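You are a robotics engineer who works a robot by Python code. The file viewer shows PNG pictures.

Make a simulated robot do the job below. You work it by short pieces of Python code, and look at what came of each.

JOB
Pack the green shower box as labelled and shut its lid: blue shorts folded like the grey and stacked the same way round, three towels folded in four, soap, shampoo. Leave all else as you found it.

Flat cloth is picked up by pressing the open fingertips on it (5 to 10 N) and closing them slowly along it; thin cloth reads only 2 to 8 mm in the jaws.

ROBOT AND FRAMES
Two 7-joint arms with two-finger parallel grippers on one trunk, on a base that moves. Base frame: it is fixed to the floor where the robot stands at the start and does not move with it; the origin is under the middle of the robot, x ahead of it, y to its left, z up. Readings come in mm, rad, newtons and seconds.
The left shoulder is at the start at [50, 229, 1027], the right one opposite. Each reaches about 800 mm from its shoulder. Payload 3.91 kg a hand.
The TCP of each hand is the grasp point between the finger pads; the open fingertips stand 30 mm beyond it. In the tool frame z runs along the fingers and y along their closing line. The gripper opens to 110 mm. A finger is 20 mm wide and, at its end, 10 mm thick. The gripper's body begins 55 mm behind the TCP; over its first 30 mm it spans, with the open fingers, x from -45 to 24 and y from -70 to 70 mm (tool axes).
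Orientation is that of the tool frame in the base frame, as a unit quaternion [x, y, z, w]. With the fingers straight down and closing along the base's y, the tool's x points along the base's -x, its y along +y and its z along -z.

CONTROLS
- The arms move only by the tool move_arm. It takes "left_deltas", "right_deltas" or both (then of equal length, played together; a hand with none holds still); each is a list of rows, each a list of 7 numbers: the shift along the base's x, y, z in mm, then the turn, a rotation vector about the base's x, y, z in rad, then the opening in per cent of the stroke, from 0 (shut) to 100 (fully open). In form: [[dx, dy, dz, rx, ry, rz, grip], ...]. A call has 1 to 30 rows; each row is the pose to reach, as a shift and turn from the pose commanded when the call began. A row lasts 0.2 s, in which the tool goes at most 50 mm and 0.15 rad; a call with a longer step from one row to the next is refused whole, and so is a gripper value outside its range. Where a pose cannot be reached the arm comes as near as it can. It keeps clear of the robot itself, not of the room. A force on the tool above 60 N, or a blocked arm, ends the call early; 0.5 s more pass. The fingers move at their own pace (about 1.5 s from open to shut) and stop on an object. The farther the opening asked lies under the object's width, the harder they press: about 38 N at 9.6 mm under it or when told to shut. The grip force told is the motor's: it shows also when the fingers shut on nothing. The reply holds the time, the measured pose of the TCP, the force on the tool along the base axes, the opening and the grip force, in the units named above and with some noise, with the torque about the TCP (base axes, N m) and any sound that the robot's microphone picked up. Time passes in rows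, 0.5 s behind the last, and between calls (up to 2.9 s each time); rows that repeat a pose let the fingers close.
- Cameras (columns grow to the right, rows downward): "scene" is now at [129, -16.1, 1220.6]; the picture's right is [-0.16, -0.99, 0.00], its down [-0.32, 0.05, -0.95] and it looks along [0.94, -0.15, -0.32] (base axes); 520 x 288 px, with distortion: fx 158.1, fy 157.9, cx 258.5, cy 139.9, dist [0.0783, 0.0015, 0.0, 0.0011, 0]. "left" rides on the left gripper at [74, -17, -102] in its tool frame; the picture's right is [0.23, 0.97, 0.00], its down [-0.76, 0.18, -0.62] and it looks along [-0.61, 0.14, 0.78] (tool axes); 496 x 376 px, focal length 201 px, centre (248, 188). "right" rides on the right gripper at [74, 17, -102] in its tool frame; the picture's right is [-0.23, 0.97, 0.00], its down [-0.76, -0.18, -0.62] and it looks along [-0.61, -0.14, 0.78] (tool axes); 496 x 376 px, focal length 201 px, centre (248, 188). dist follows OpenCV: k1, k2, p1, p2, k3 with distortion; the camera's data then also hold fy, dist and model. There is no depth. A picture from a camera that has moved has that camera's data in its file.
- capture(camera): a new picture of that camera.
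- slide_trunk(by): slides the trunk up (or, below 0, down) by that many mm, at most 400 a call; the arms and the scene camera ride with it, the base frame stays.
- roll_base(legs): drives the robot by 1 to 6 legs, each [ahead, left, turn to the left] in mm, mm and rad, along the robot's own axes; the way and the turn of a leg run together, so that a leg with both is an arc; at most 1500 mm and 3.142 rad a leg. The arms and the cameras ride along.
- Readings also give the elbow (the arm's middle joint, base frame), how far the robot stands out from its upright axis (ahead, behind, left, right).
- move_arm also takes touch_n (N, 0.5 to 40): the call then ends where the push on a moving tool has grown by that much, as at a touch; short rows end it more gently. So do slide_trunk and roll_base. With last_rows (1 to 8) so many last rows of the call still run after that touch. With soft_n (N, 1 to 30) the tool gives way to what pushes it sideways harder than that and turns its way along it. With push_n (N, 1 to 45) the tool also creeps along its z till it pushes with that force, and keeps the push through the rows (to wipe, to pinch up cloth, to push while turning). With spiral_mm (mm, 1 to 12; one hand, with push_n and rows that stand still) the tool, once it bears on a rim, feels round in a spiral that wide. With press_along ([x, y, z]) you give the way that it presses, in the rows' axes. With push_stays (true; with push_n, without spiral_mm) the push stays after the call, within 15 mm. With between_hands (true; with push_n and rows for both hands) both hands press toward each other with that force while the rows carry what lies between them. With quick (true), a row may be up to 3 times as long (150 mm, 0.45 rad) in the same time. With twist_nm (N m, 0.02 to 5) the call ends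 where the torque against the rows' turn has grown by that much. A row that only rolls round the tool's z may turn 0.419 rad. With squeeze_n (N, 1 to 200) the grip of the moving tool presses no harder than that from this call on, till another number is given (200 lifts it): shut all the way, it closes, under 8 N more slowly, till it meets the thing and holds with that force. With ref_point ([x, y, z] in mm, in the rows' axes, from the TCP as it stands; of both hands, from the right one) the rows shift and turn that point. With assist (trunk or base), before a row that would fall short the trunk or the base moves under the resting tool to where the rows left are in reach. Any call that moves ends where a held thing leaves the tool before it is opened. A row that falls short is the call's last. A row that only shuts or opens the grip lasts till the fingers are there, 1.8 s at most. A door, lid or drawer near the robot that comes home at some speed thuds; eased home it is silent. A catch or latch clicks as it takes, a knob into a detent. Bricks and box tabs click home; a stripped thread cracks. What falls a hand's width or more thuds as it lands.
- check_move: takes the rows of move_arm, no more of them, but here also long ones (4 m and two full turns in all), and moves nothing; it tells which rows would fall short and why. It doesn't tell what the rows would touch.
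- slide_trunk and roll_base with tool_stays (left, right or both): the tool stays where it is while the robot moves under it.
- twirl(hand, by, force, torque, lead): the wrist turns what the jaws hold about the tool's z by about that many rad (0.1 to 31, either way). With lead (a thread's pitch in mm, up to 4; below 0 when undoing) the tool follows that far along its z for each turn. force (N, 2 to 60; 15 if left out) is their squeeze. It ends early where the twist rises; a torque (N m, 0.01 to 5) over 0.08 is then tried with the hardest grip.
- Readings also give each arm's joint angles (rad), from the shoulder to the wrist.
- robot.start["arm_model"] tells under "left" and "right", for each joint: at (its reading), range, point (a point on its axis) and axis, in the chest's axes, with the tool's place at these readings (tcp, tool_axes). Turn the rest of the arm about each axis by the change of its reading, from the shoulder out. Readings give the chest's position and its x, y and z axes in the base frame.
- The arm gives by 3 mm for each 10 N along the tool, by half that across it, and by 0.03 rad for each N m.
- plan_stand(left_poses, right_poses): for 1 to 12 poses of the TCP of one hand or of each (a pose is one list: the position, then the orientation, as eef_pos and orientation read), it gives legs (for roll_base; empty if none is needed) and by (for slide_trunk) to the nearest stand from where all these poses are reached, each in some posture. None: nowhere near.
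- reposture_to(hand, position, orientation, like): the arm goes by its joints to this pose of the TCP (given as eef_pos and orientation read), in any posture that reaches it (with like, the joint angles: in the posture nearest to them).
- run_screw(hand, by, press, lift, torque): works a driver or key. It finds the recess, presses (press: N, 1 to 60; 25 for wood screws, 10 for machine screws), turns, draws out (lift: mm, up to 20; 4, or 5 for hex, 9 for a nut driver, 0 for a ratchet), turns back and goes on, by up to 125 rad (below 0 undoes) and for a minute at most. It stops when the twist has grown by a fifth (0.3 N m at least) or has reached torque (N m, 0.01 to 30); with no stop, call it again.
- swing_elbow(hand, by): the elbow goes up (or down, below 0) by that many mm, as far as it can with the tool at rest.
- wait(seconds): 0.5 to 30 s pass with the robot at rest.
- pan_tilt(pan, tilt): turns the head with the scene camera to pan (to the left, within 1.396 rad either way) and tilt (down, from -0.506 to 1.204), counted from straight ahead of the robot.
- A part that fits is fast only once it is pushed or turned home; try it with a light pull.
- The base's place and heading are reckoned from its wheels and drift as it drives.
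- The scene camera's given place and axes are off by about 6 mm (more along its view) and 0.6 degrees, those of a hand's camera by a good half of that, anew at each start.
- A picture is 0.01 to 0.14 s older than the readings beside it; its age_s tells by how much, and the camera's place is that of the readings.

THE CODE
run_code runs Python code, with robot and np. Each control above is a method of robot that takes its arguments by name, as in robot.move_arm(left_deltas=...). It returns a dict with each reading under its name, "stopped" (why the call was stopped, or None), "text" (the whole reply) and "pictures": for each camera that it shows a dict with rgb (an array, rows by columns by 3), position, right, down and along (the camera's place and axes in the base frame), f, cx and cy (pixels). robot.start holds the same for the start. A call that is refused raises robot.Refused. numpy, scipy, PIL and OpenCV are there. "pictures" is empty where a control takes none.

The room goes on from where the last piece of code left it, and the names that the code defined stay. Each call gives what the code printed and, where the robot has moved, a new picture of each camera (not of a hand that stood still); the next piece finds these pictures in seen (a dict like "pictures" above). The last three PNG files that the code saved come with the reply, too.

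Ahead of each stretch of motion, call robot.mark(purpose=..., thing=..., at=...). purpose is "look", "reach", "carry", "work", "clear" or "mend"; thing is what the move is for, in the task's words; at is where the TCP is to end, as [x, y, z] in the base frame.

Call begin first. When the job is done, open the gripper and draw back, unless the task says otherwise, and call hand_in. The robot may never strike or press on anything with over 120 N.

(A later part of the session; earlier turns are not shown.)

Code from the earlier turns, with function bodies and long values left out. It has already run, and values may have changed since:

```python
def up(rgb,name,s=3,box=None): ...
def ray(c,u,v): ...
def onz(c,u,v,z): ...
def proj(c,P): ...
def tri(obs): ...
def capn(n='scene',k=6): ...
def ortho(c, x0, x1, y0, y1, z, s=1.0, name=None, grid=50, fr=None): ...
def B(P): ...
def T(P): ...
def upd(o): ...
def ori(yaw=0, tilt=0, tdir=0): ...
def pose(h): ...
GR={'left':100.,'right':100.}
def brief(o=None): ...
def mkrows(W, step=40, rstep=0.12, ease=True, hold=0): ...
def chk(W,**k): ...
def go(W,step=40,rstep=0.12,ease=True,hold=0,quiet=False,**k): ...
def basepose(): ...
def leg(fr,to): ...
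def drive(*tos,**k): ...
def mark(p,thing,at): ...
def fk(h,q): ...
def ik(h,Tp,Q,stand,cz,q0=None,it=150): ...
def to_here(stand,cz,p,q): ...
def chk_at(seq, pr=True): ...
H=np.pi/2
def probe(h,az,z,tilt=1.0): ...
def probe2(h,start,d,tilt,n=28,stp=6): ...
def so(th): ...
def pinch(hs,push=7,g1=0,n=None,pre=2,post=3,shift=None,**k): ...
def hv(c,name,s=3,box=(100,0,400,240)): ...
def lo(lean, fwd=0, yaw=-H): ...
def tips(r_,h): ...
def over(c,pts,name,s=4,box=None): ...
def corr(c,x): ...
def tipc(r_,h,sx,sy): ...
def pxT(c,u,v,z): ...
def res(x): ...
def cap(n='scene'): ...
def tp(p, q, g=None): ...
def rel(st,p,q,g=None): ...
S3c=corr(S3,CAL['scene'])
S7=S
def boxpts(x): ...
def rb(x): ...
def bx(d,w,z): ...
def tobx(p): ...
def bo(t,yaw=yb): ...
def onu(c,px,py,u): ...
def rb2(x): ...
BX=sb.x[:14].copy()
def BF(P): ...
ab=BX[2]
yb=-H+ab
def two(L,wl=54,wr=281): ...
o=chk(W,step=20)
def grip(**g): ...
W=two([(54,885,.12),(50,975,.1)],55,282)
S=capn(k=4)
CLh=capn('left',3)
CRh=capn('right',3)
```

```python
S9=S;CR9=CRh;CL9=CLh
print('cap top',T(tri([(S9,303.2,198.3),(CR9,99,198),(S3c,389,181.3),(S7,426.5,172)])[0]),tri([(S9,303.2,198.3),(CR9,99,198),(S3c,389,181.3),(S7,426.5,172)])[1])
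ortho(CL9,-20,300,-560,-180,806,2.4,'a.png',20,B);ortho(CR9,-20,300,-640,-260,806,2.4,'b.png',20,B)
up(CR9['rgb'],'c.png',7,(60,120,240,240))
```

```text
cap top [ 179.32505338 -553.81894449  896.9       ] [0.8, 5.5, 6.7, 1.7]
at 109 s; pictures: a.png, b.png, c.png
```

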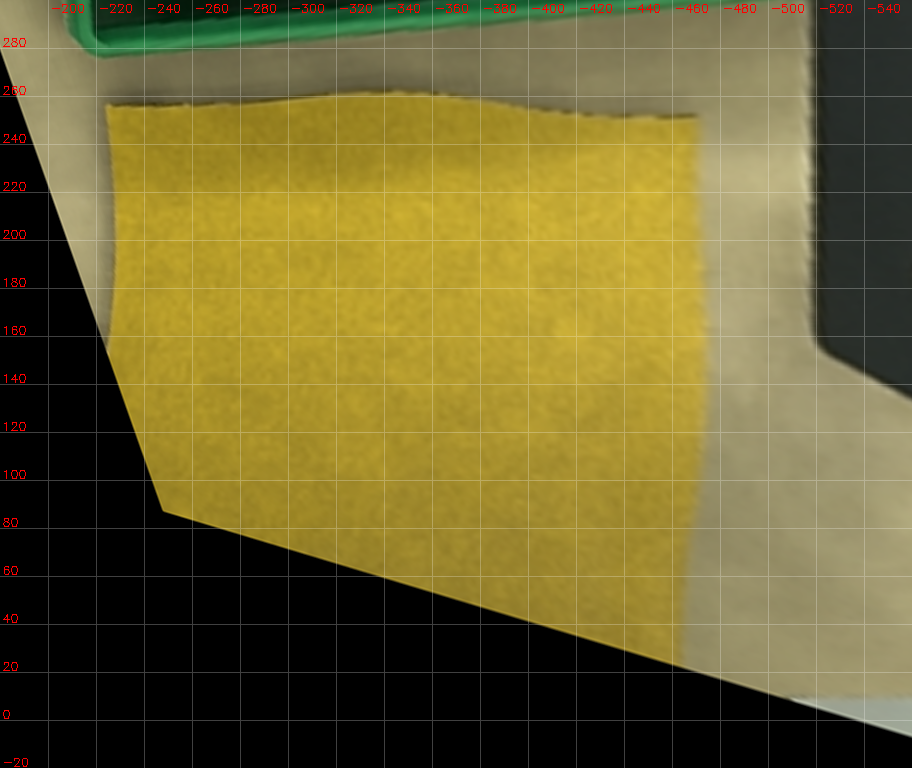

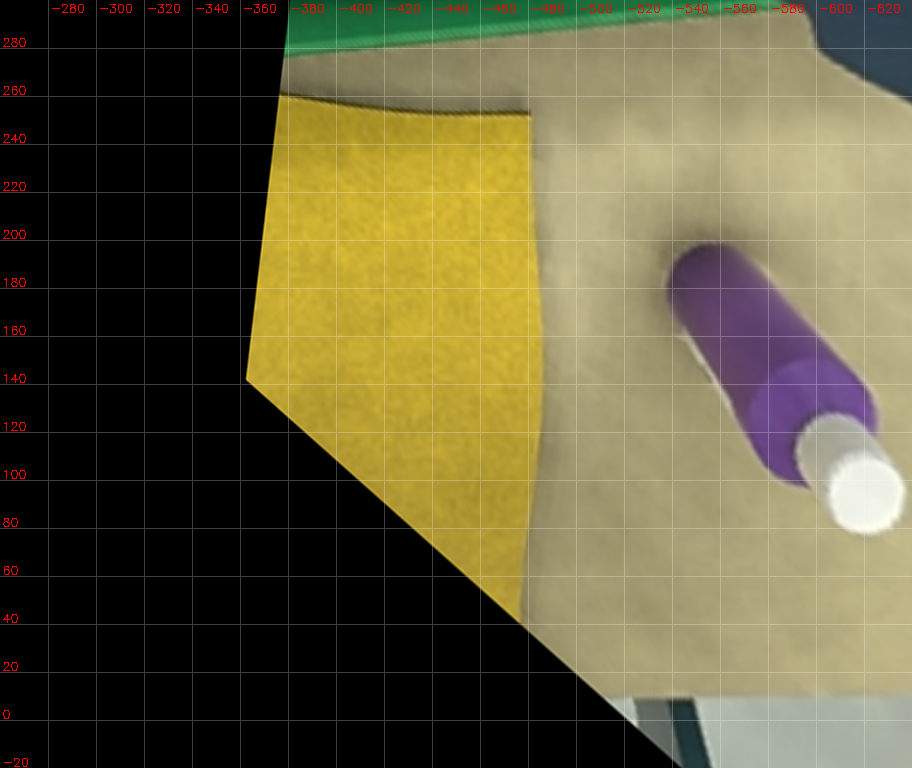

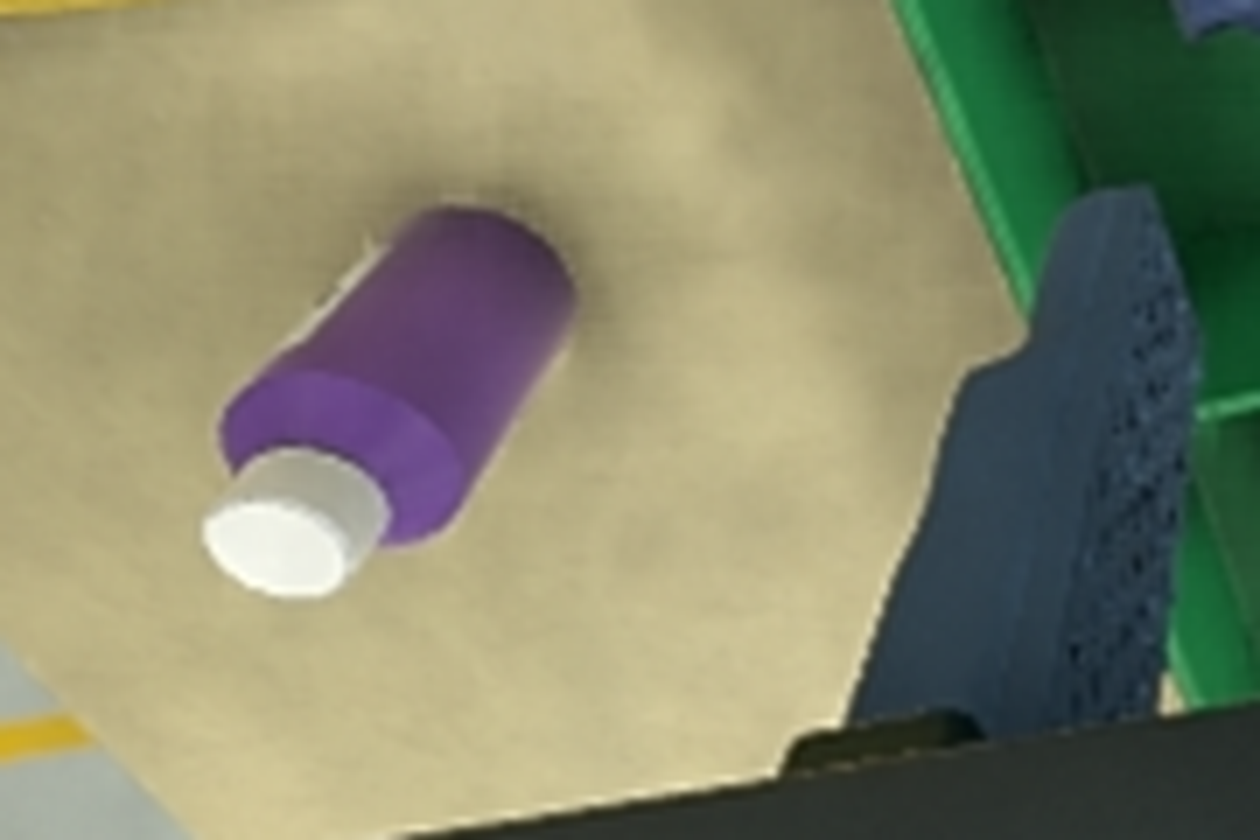

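```python
W={'left':[tp((215,-248,950),ori(-H),40),tp((130,-241,850),ori(-H),46)],'right':[tp((225,-468,955),ori(-H),40),tp((130,-460,850),ori(-H),46)]}
o=chk({h:w+[tp(w[-1][0]-[0,0,75],ori(-H))] for h,w in W.items()})
if 'every' in o['text']:
    mark("reach","yellow towel",(130,-241,836))
    go(W)
    CLh=capn('left',3);CRh=capn('right',3)
    ortho(CLh,-20,300,-400,-180,806,2.8,'a.png',20,B);ortho(CRh,-20,300,-580,-360,806,2.8,'b.png',20,B)
```

```text
10 rows: every row is in reach
t=111.2 stopped=None
 left T[ 130.1 -240.7  879.8] z-axis[-0. -0. -1.] yaw -1.57 F[-0.1, 0.3, 0.0] gap 49.6 gf 0.0 elbowT[  93.   55. 1110.] j[ 1.51  0.8  -1.75  2.4   1.38 -1.44 -0.06]
 right T[ 129.3 -459.3  879.7] z-axis[ 0. -0. -1.] yaw -1.58 F[0.2, -0.2, -0.4] gap 48.6 gf 0.1 elbowT[ 210. -748. 1063.] j[ 1.34  0.55 -1.6   2.36 -1.82  1.61  0.34]
 base T[-142.5 -408.4] 0.092 chest z 1128 
 left joints allow a turn about the tool's z of: [2.967, -3.142] | right joints allow a turn about the tool's z of: [2.793, -3.316]
at 111 s; pictures: scene, right, left, a.png, b.png
```

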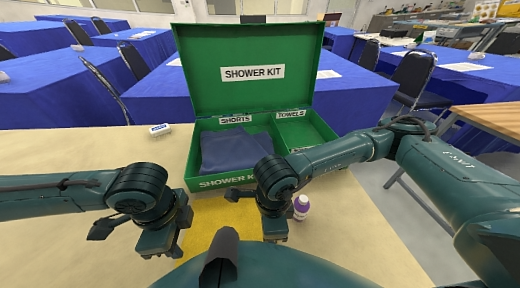

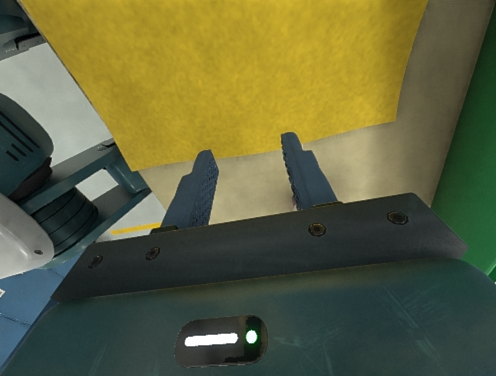

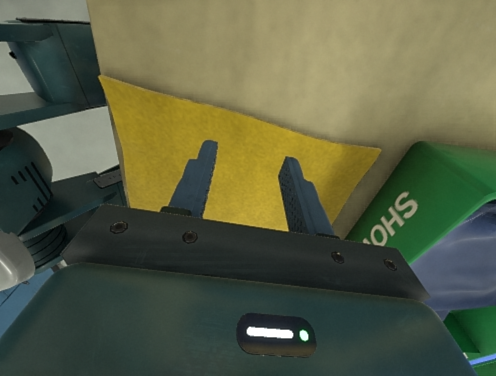

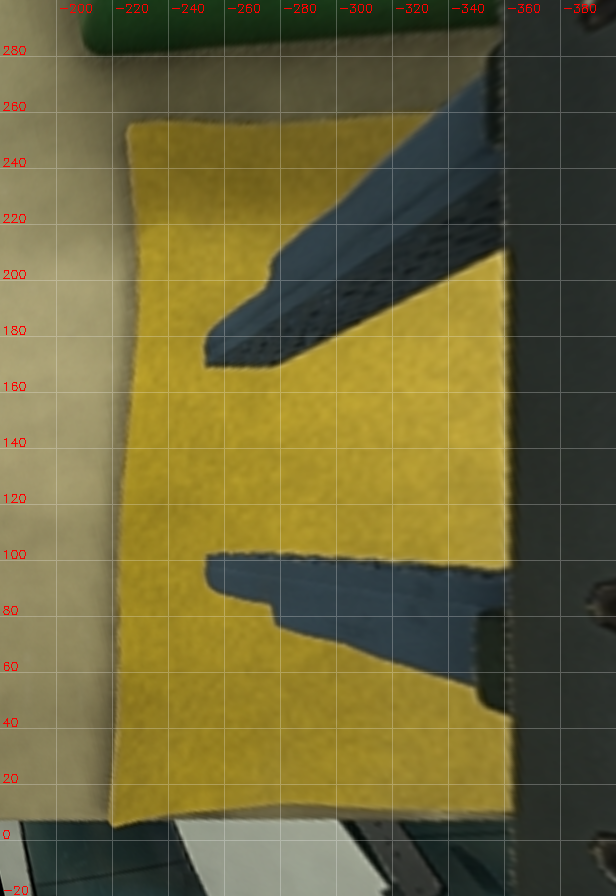

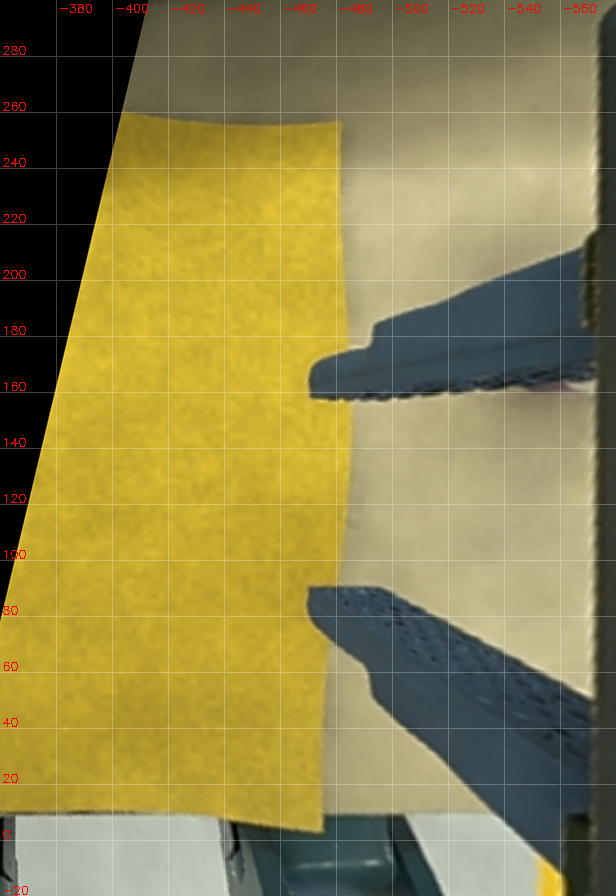

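```python
W={'left':[tp((130,-243,818),ori(-H))],'right':[tp((130,-462,818),ori(-H))]}
go(W,step=20,quiet=True,ease=False)
W={'left':[tp((130,-243,799),ori(-H))],'right':[tp((130,-462,799),ori(-H))]}
o=go(W,step=5,ease=False,touch_n=4)
mark("work","yellow towel",(130,-243,836))
pinch(['left','right'],push=7,post=3)
hv(capn('right',2),'a.png',3);hv(capn('left',2),'b.png',3)
```

```text
t=113.4 stopped=stopped in row 4 (right hand): the force on the tool changed by as much as was asked; the commanded pose now lies on the row's line, as far along as the tool got
 left T[ 130.  -243.4  837.4] z-axis[ 0.01  0.   -1.  ] yaw -1.57 F[-0.1, 0.0, 2.7] gap 49.6 gf 0.1 elbowT[  97.   49. 1086.] j[ 1.41  0.78 -1.82  2.35  1.22 -1.4  -0.04]
 right T[ 130.3 -461.8  837.9] z-axis[ 0.  0. -1.] yaw -1.57 F[0.5, -0.3, 3.1] gap 51.5 gf 0.1 elbowT[ 202. -754. 1041.] j[ 1.25  0.56 -1.68  2.32 -1.96  1.55  0.3 ]
 base T[-142.5 -408.4] 0.092 chest z 1128 
 left joints allow a turn about the tool's z of: [2.967, -3.142] | right joints allow a turn about the tool's z of: [2.967, -3.491] | stopped in row 4 (right hand): the force on the tool changed by as much as was asked; the commanded pose now lies on the row's line, as far along as the tool got
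t=118.6 stopped=None
 left T[ 130.3 -243.7  836.8] z-axis[ 0. -0. -1.] yaw -1.57 F[1.0, -1.4, 7.3] gap 4.2 gf 38.2 elbowT[  96.   50. 1085.] j[ 1.41  0.78 -1.82  2.35  1.22 -1.4  -0.05]
 right T[ 129.9 -462.   837.4] z-axis[-0.    0.01 -1.  ] yaw -1.57 F[-0.9, 0.2, 6.1] gap 4.8 gf 23.3 elbowT[ 201. -755. 1040.] j[ 1.25  0.57 -1.68  2.32 -1.96  1.54  0.3 ]
 base T[-142.5 -408.4] 0.092 chest z 1128 
 left_mean force: [0.38, -0.19, 6.53] | right_mean force: [-0.1, -0.07, 6.68] | left joints allow a turn about the tool's z of: [3.142, -3.142] | right joints allow a turn about the tool's z of: [2.967, -3.491]
at 119 s; pictures: scene, right, left, a.png, b.png
```

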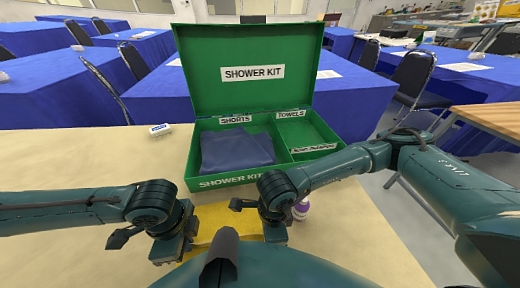

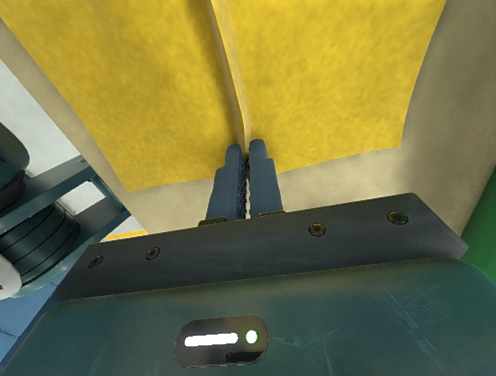

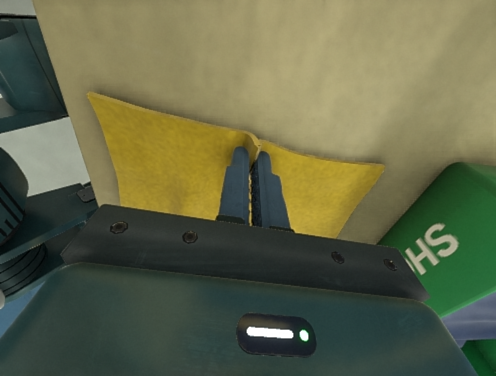

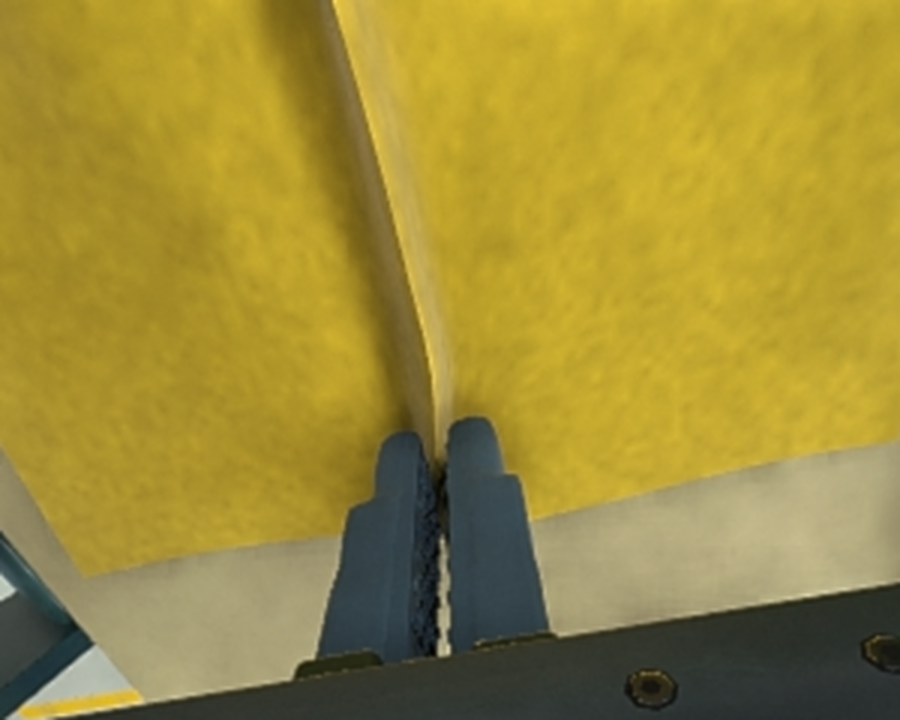

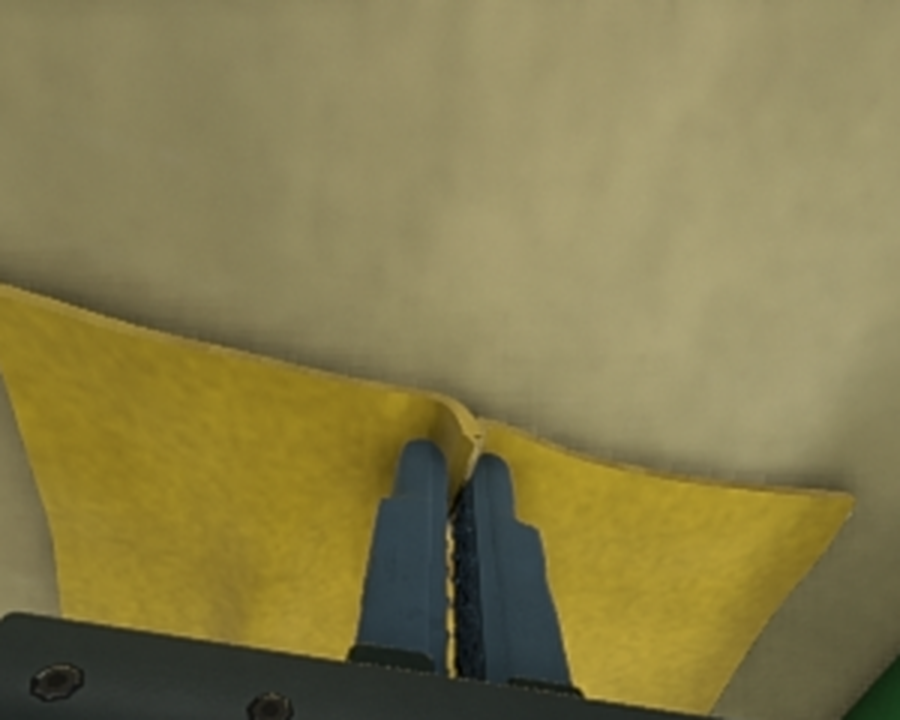

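```python
def both(L,vl,vr,yaw=-H):
    return {'left':[tp((u,vl,z),ori(yaw,t,0)) for u,z,t in L],'right':[tp((u,vr,z),ori(yaw,t,0)) for u,z,t in L]}
W=both([(118,870,0),(100,925,0)],-243,-462)
o=chk(both([(118,870,0),(100,925,0),(135,905,-.1),(200,830,-.2),(210,815,-.2)],-243,-462),step=20)
if 'every' in o['text']:
    mark("work","yellow towel",(205,-243,845))
    go(W,step=20)
    hv(capn('right',2),'a.png',3);hv(capn('left',2),'b.png',3)
```

```text
16 rows: every row is in reach
t=120.8 stopped=None
 left T[ 101.1 -243.1  952.4] z-axis[-0.01  0.   -1.  ] yaw -1.57 F[-0.2, -0.7, -0.3] gap 4.2 gf 37.4 elbowT[  92.   57. 1148.] j[ 1.66  0.81 -1.59  2.51  1.65 -1.55  0.03]
 right T[ 100.  -462.5  953. ] z-axis[ 0.01 -0.   -1.  ] yaw -1.57 F[0.3, 0.4, -0.3] gap 4.8 gf 22.7 elbowT[ 223. -732. 1099.] j[ 1.46  0.49 -1.41  2.47 -1.55  1.72  0.49]
 base T[-142.5 -408.4] 0.092 chest z 1128 
 left joints allow a turn about the tool's z of: [0.0, 0.0] | right joints allow a turn about the tool's z of: [2.443, -1.396]
at 121 s; pictures: scene, right, left, a.png, b.png
```

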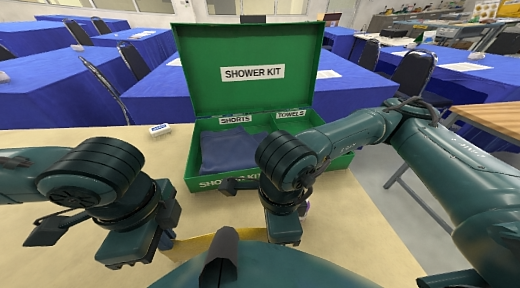

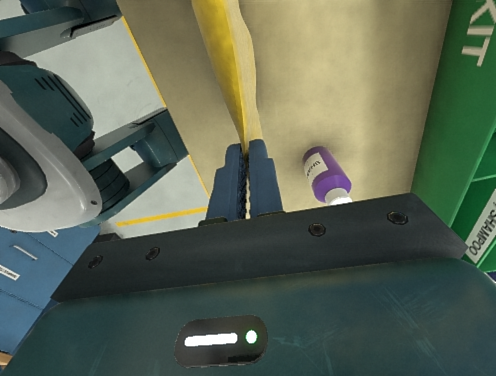

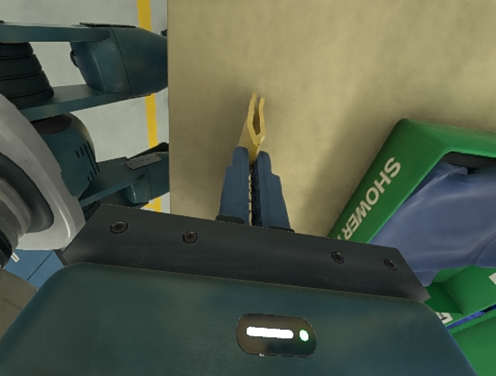

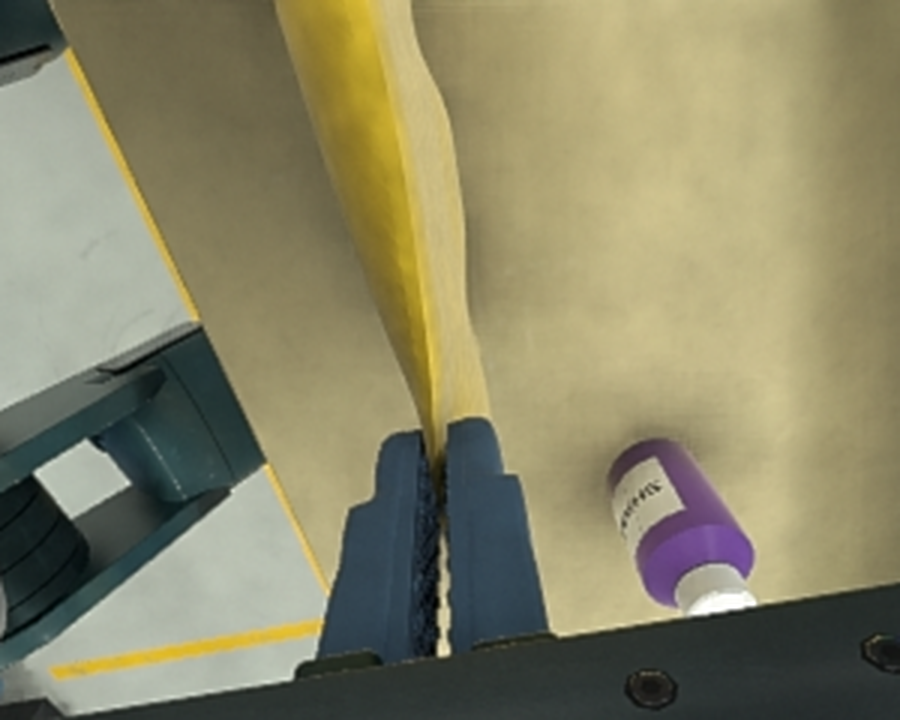

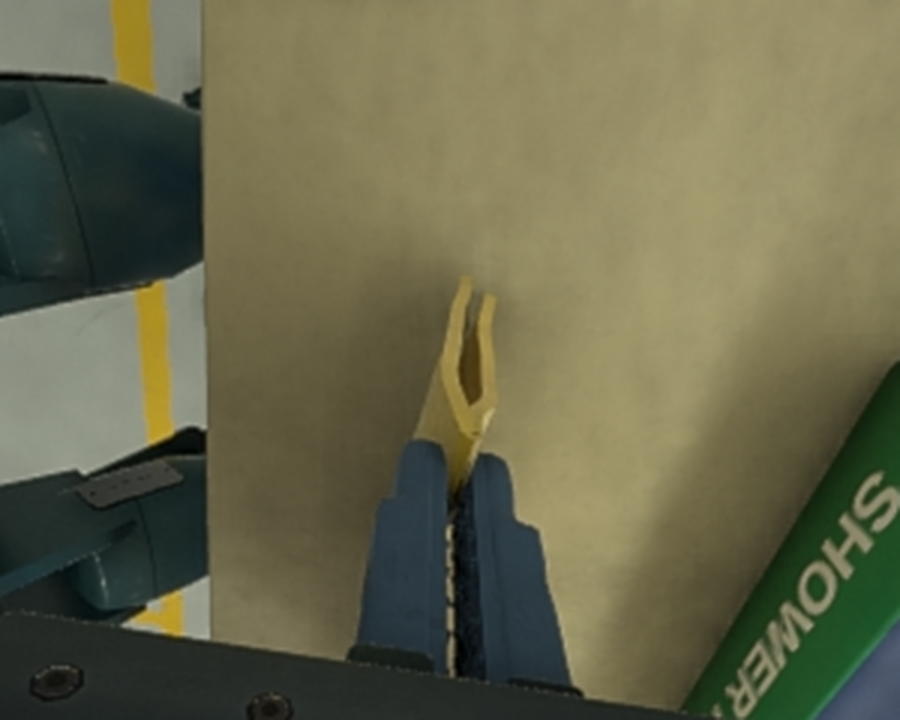

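```python
W=both([(108,908,0),(135,897,-.08),(193,836,-.18),(207,816,-.2)],-243,-462)
go(W,step=16,quiet=True)
mark("clear","yellow towel",(207,-243,900))
grip(left=24,right=24)
W={'left':[tp((210,-240,860),ori(-H,-.15,0)),tp((230,-130,930),ori(-H),46)],'right':[tp((210,-462,860),ori(-H,-.15,0)),tp((185,-400,905),ori(-.9),40)]}
W['left'].append(tp((240,-70,950),ori(-H),46));W['right'].append(tp((168,-351,880),ori(0),50))
o=chk(W)
if 'every' in o['text']:
    mark("reach","yellow towel",(168,-351,840))
    go(W)
    CRh=capn('right',3);ortho(CRh,40,300,-520,-180,809,2.8,'b.png',20,B)
```

```text
16 rows: every row is in reach
t=129.7 stopped=None
 left T[239.  -70.6 979.8] z-axis[ 0. -0. -1.] yaw -1.57 F[-0.2, -0.3, 0.0] gap 51.8 gf 0.1 elbowT[   1.  113. 1144.] j[ 1.69  1.16 -1.57  1.97  1.66 -1.65 -0.85]
 right T[ 168.2 -351.   910.1] z-axis[-0. -0. -1.] yaw -0.00 F[0.1, -0.3, -0.1] gap 54.7 gf 0.0 elbowT[ 238. -642. 1087.] j[ 1.44  0.2  -1.54  1.98 -1.69  1.62 -1.27]
 base T[-142.5 -408.4] 0.092 chest z 1127 
 left joints allow a turn about the tool's z of: [2.094, -3.84] | right joints allow a turn about the tool's z of: [4.363, -1.745]
at 130 s; pictures: scene, right, left, b.png
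```

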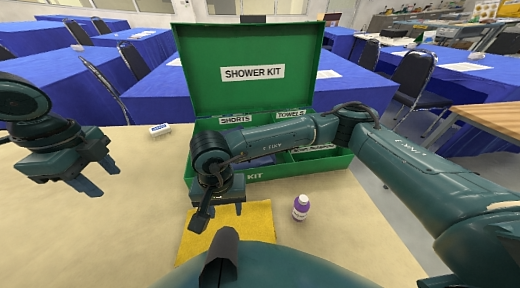

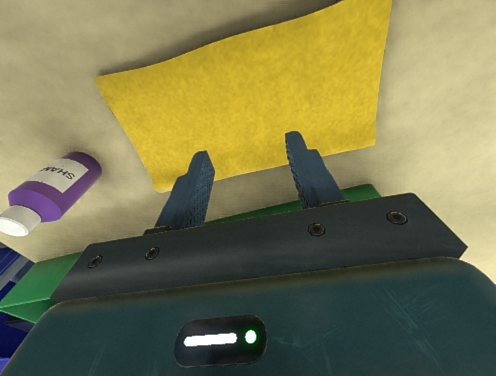

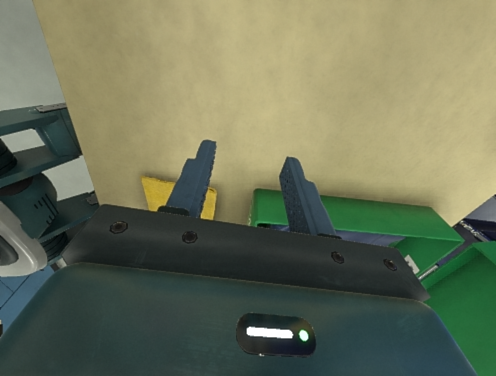

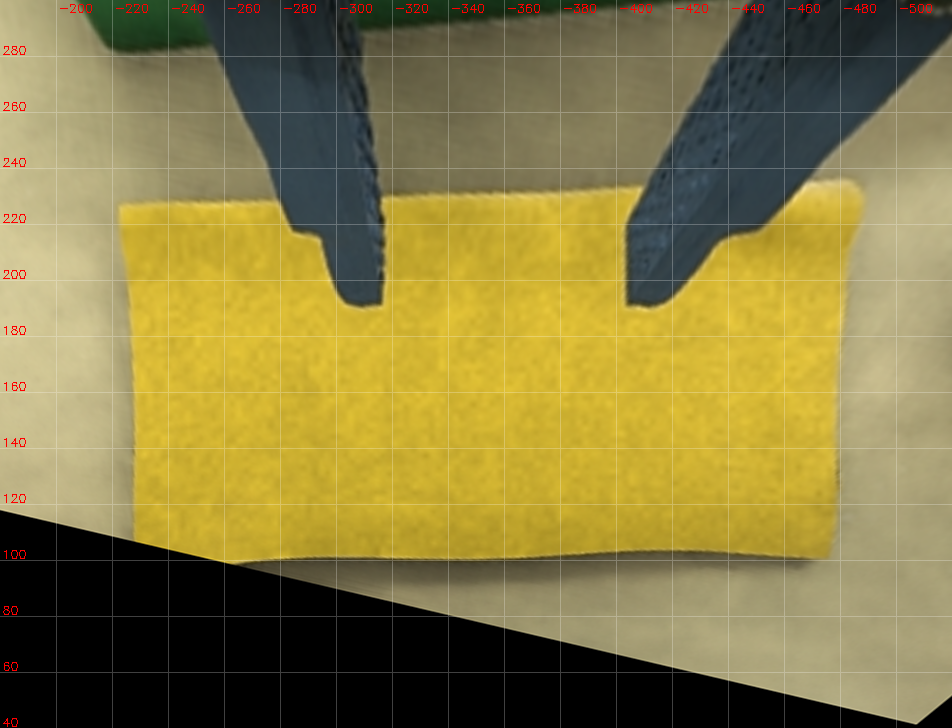

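```python
def press(d,z0=820,z1=799,tn=4):
    # d: {hand:(u,v,Rot)}; down to a touch
    go({h:[tp((u,v,z0),q)] for h,(u,v,q) in d.items()},step=25,quiet=True,ease=False)
    return go({h:[tp((u,v,z1),q)] for h,(u,v,q) in d.items()},step=5,ease=False,touch_n=tn,quiet=True)
press({'right':(164,-353.5,ori(0.01))},824);brief()
mark("work","yellow towel",(164,-353,838))
pinch(['right'],push=7,post=3)
hv(capn('right',2),'a.png',3,(50,0,450,240))
mark("carry","yellow towel",(170,-360,1000))
go({'right':[tp((164,-354,935),ori(0))]},step=20)
hv(capn('right',2),'b.png',3,(50,0,450,240));up(capn(k=2)['rgb'],'c.png',8,(150,120,330,260))
```

```text
t=132.2 stopped=stopped in row 5 (right hand): the force on the tool changed by as much as was asked; the commanded pose now lies on the row's line, as far along as the tool got
 left T[239.  -70.7 979.8] z-axis[ 0. -0. -1.] yaw -1.57 F[0.0, -0.1, 0.1] gap 51.8 gf 0.2 elbowT[   1.  113. 1144.] j[ 1.69  1.15 -1.57  1.97  1.66 -1.65 -0.85]
 right T[ 164.1 -353.6  841.6] z-axis[-0.    0.01 -1.  ] yaw 0.01 F[-0.2, -0.7, 3.0] gap 54.7 gf 0.0 elbowT[ 231. -647. 1052.] j[ 1.33  0.21 -1.67  1.95 -1.85  1.51 -1.3 ]
 base T[-142.5 -408.4] 0.092 chest z 1127 
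 right joints allow a turn about the tool's z of: [4.538, -1.745] | stopped in row 5 (right hand): the force on the tool changed by as much as was asked; the commanded pose now lies on the row's line, as far along as the tool got
t=136.5 stopped=None
 left T[238.9 -70.7 980.1] z-axis[ 0. -0. -1.] yaw -1.57 F[0.1, -0.2, 0.1] gap 51.8 gf 0.0 elbowT[   1.  113. 1145.] j[ 1.69  1.15 -1.57  1.97  1.66 -1.65 -0.85]
 right T[ 164.1 -352.5  842.1] z-axis[ 0.  0. -1.] yaw 0.01 F[0.3, -1.0, 7.1] gap 9.0 gf 36.9 elbowT[ 232. -646. 1053.] j[ 1.33  0.21 -1.67  1.95 -1.85  1.52 -1.29]
 base T[-142.5 -408.4] 0.092 chest z 1127 
 left_mean force: [-0.1, -0.14, 0.07] | right_mean force: [0.14, -0.5, 6.94] | right joints allow a turn about the tool's z of: [4.538, -1.745]
t=138.6 stopped=None
 left T[239.1 -70.6 979.9] z-axis[ 0. -0. -1.] yaw -1.57 F[0.0, 0.0, 0.0] gap 51.8 gf 0.1 elbowT[   1.  113. 1144.] j[ 1.69  1.15 -1.57  1.97  1.66 -1.65 -0.85]
 right T[ 163.9 -354.6  962.2] z-axis[-0. -0. -1.] yaw 0.00 F[0.1, -0.2, -0.4] gap 8.3 gf 34.4 elbowT[ 240. -643. 1116.] j[ 1.53  0.2  -1.45  2.   -1.56  1.69 -1.25]
 base T[-142.5 -408.4] 0.092 chest z 1127 
 right joints allow a turn about the tool's z of: [4.189, -1.745]
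at 139 s; pictures: scene, right, a.png, b.png, c.png
```

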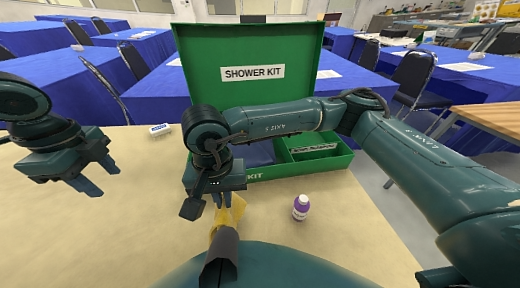

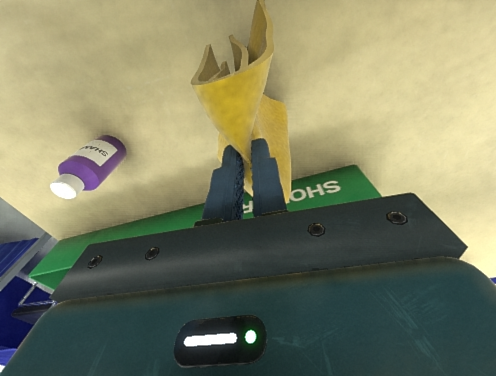

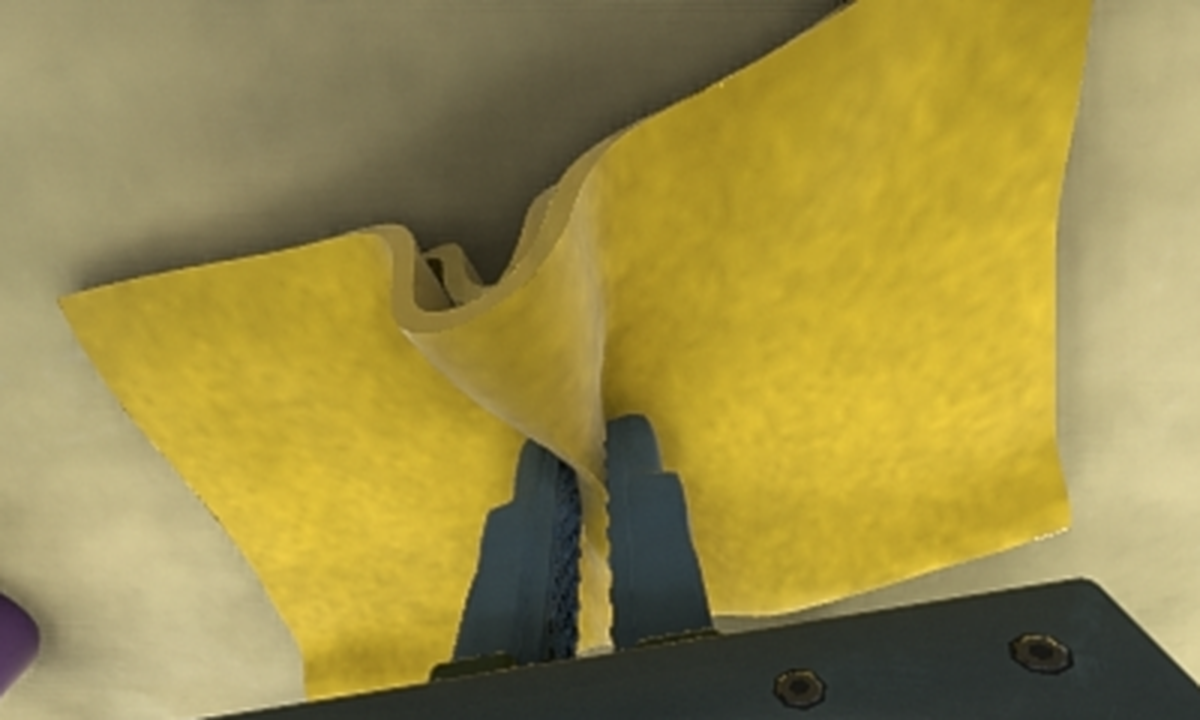

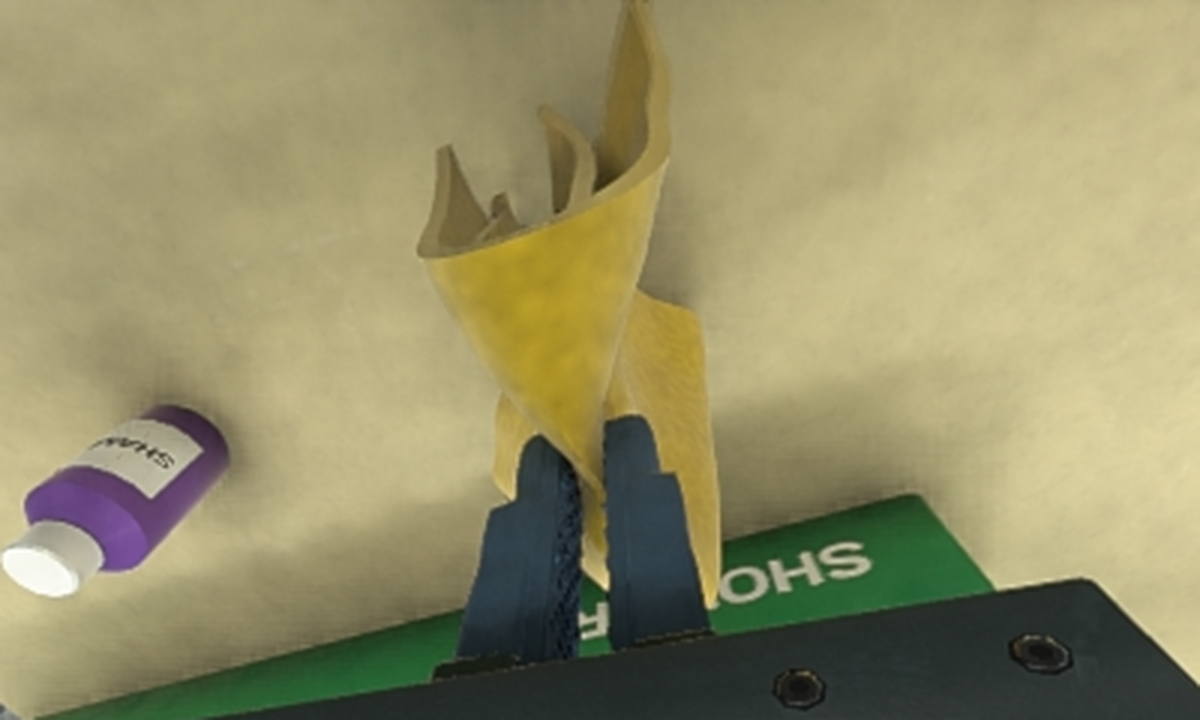

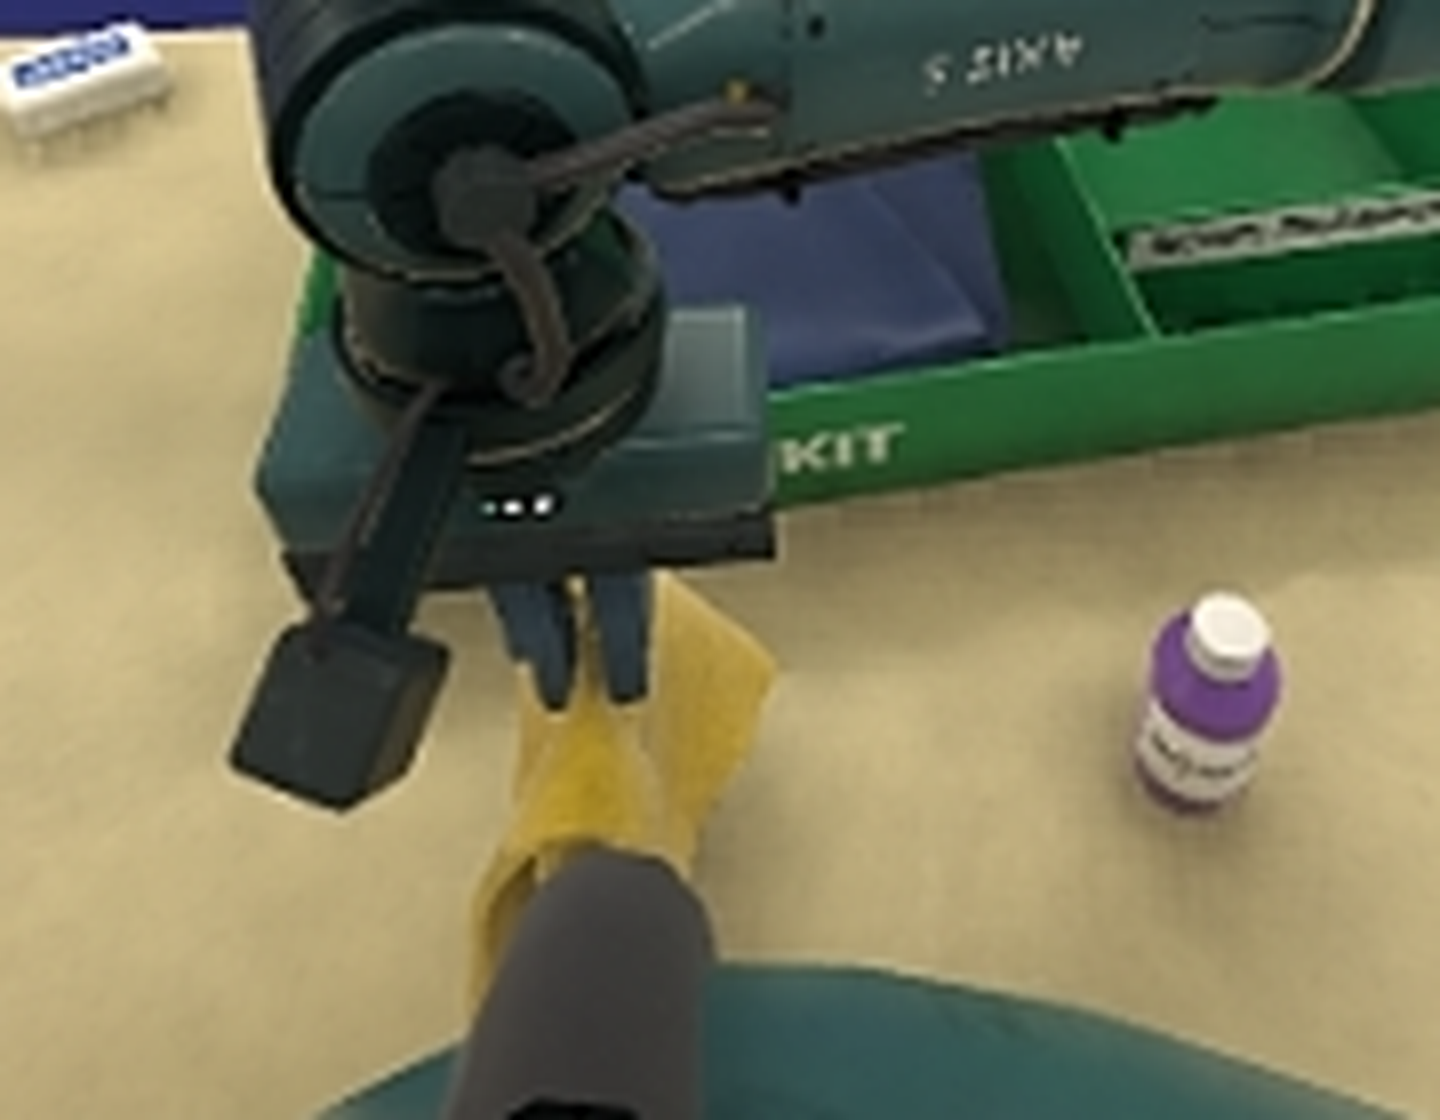

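```python
def one(h,L,w): return {h:[tp(bx(d,w,z),bo(t,yb)) for d,z,t in L]}
W={'right':[tp((230,-450,1015),ori(-.6,.1,0))]+one('right',[(150,1020,.4),(270,1000,.7),(280,940,.75)],473)['right']}
W2=one('right',[(262,912,.75),(215,890,.6),(165,850,.35),(135,828,.15)],473)
o=chk({'right':W['right']+W2['right']},step=30)
if 'every' in o['text']:
    mark("carry","yellow towel",bx(135,473,858))
    go(W,step=32)
    hv(capn('right',2),'b.png',3,(50,0,450,240));up(capn(k=2)['rgb'],'c.png',10,(250,80,370,180))
```

```text
30 rows: every row is in reach
t=146.0 stopped=None
 left T[239.2 -70.6 979.8] z-axis[ 0. -0. -1.] yaw -1.57 F[-0.1, -0.1, -0.1] gap 51.8 gf 0.1 elbowT[   1.  113. 1145.] j[ 1.69  1.16 -1.57  1.97  1.66 -1.64 -0.85]
 right T[ 593.3 -656.9  961.5] z-axis[ 0.68  0.07 -0.73] yaw -1.47 F[-0.2, -0.1, -0.2] gap 7.4 gf 31.3 elbowT[ 191. -795. 1094.] j[ 1.42  0.72 -1.38  1.13 -2.05  0.92 -1.07]
 base T[-142.5 -408.4] 0.092 chest z 1128 
 right joints allow a turn about the tool's z of: [4.538, -1.92]
at 146 s; pictures: scene, right, b.png, c.png
```

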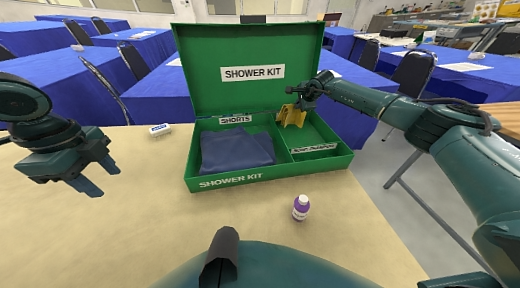

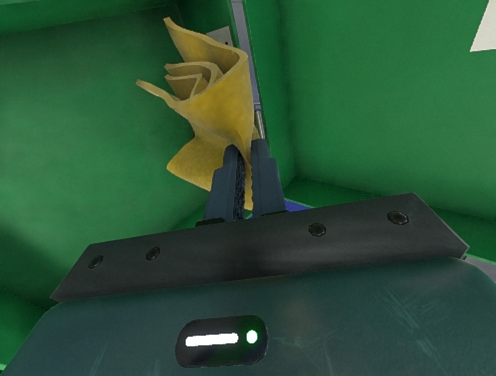

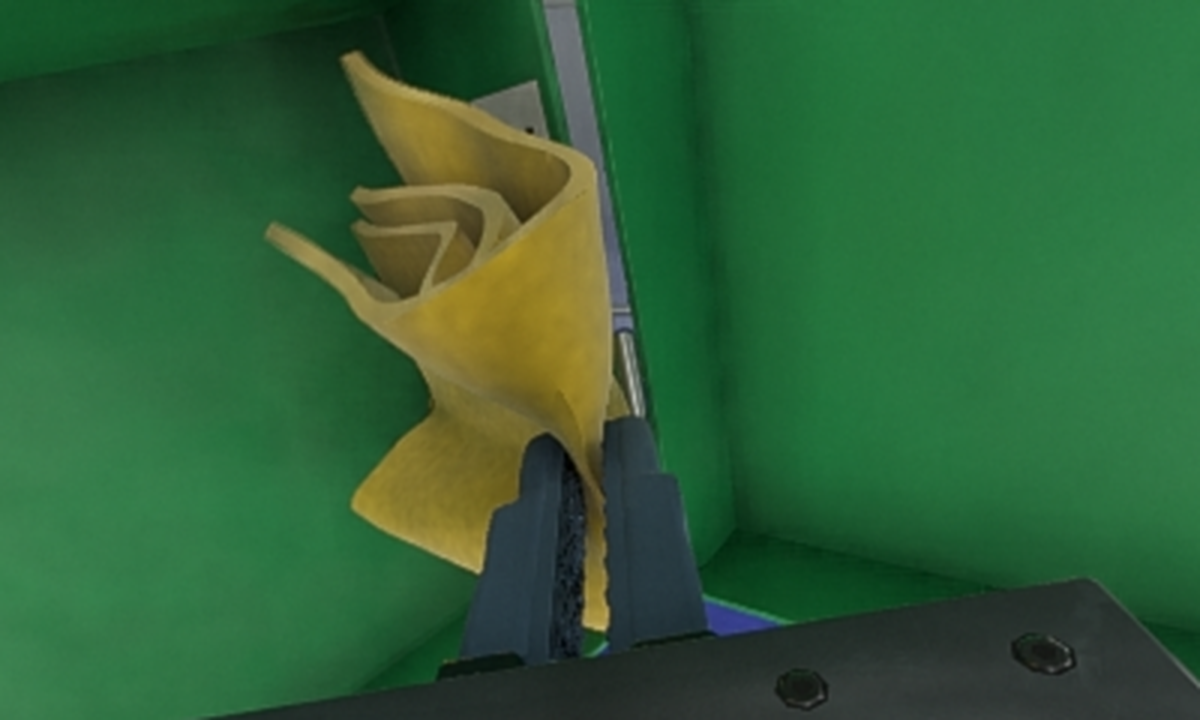

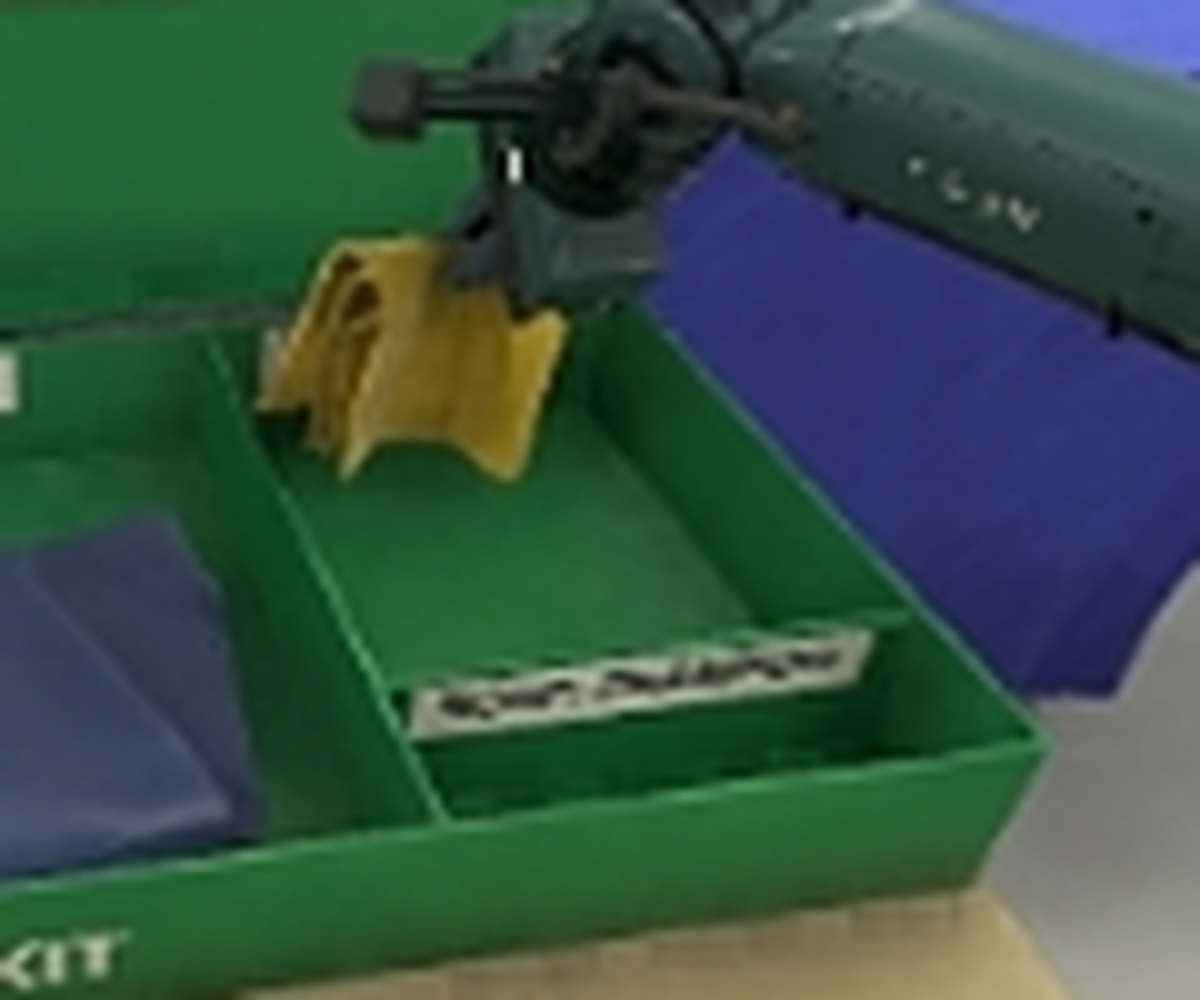

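```python
S=capn(k=2);CRh=capn('right',2)
for a,b_ in [((284,127.3),(140.3,77)),((300.7,127.5),(167.5,167.5)),((275.5,120.3),(166.5,18))]:
    p_,e=tri([(S,*a),(CRh,*b_)]);p_=T(p_);print(tobx(p_).round(),p_[2].round(),e)
W2=one('right',[(272,912,.8),(240,897,.75),(190,880,.6),(150,848,.35),(128,828,.15)],473)
go(W2,step=14)
hv(capn('right',2),'b.png',3,(50,0,496,260));up(capn(k=2)['rgb'],'c.png',10,(250,80,370,180))
```

```text
[267. 417.] 830.0 [2.2, 2.2]
[249. 501.] 829.0 [0.8, 0.8]
[302. 383.] 853.0 [0.1, 0.1]
t=151.4 stopped=None
 left T[239.  -70.5 979.9] z-axis[ 0. -0. -1.] yaw -1.57 F[-0.2, 0.0, 0.0] gap 51.8 gf 0.0 elbowT[   1.  113. 1145.] j[ 1.69  1.16 -1.57  1.97  1.66 -1.64 -0.85]
 right T[ 458.3 -671.2  860.2] z-axis[ 0.16  0.02 -0.99] yaw -1.46 F[0.9, -0.4, 2.6] gap 7.0 gf 30.4 elbowT[ 169. -823. 1077.] j[ 1.33  0.83 -1.44  1.32 -1.79  1.34 -1.08]
 base T[-142.5 -408.4] 0.092 chest z 1128 
 right joints allow a turn about the tool's z of: [4.189, -1.92]
at 152 s; pictures: scene, right, b.png, c.png
```

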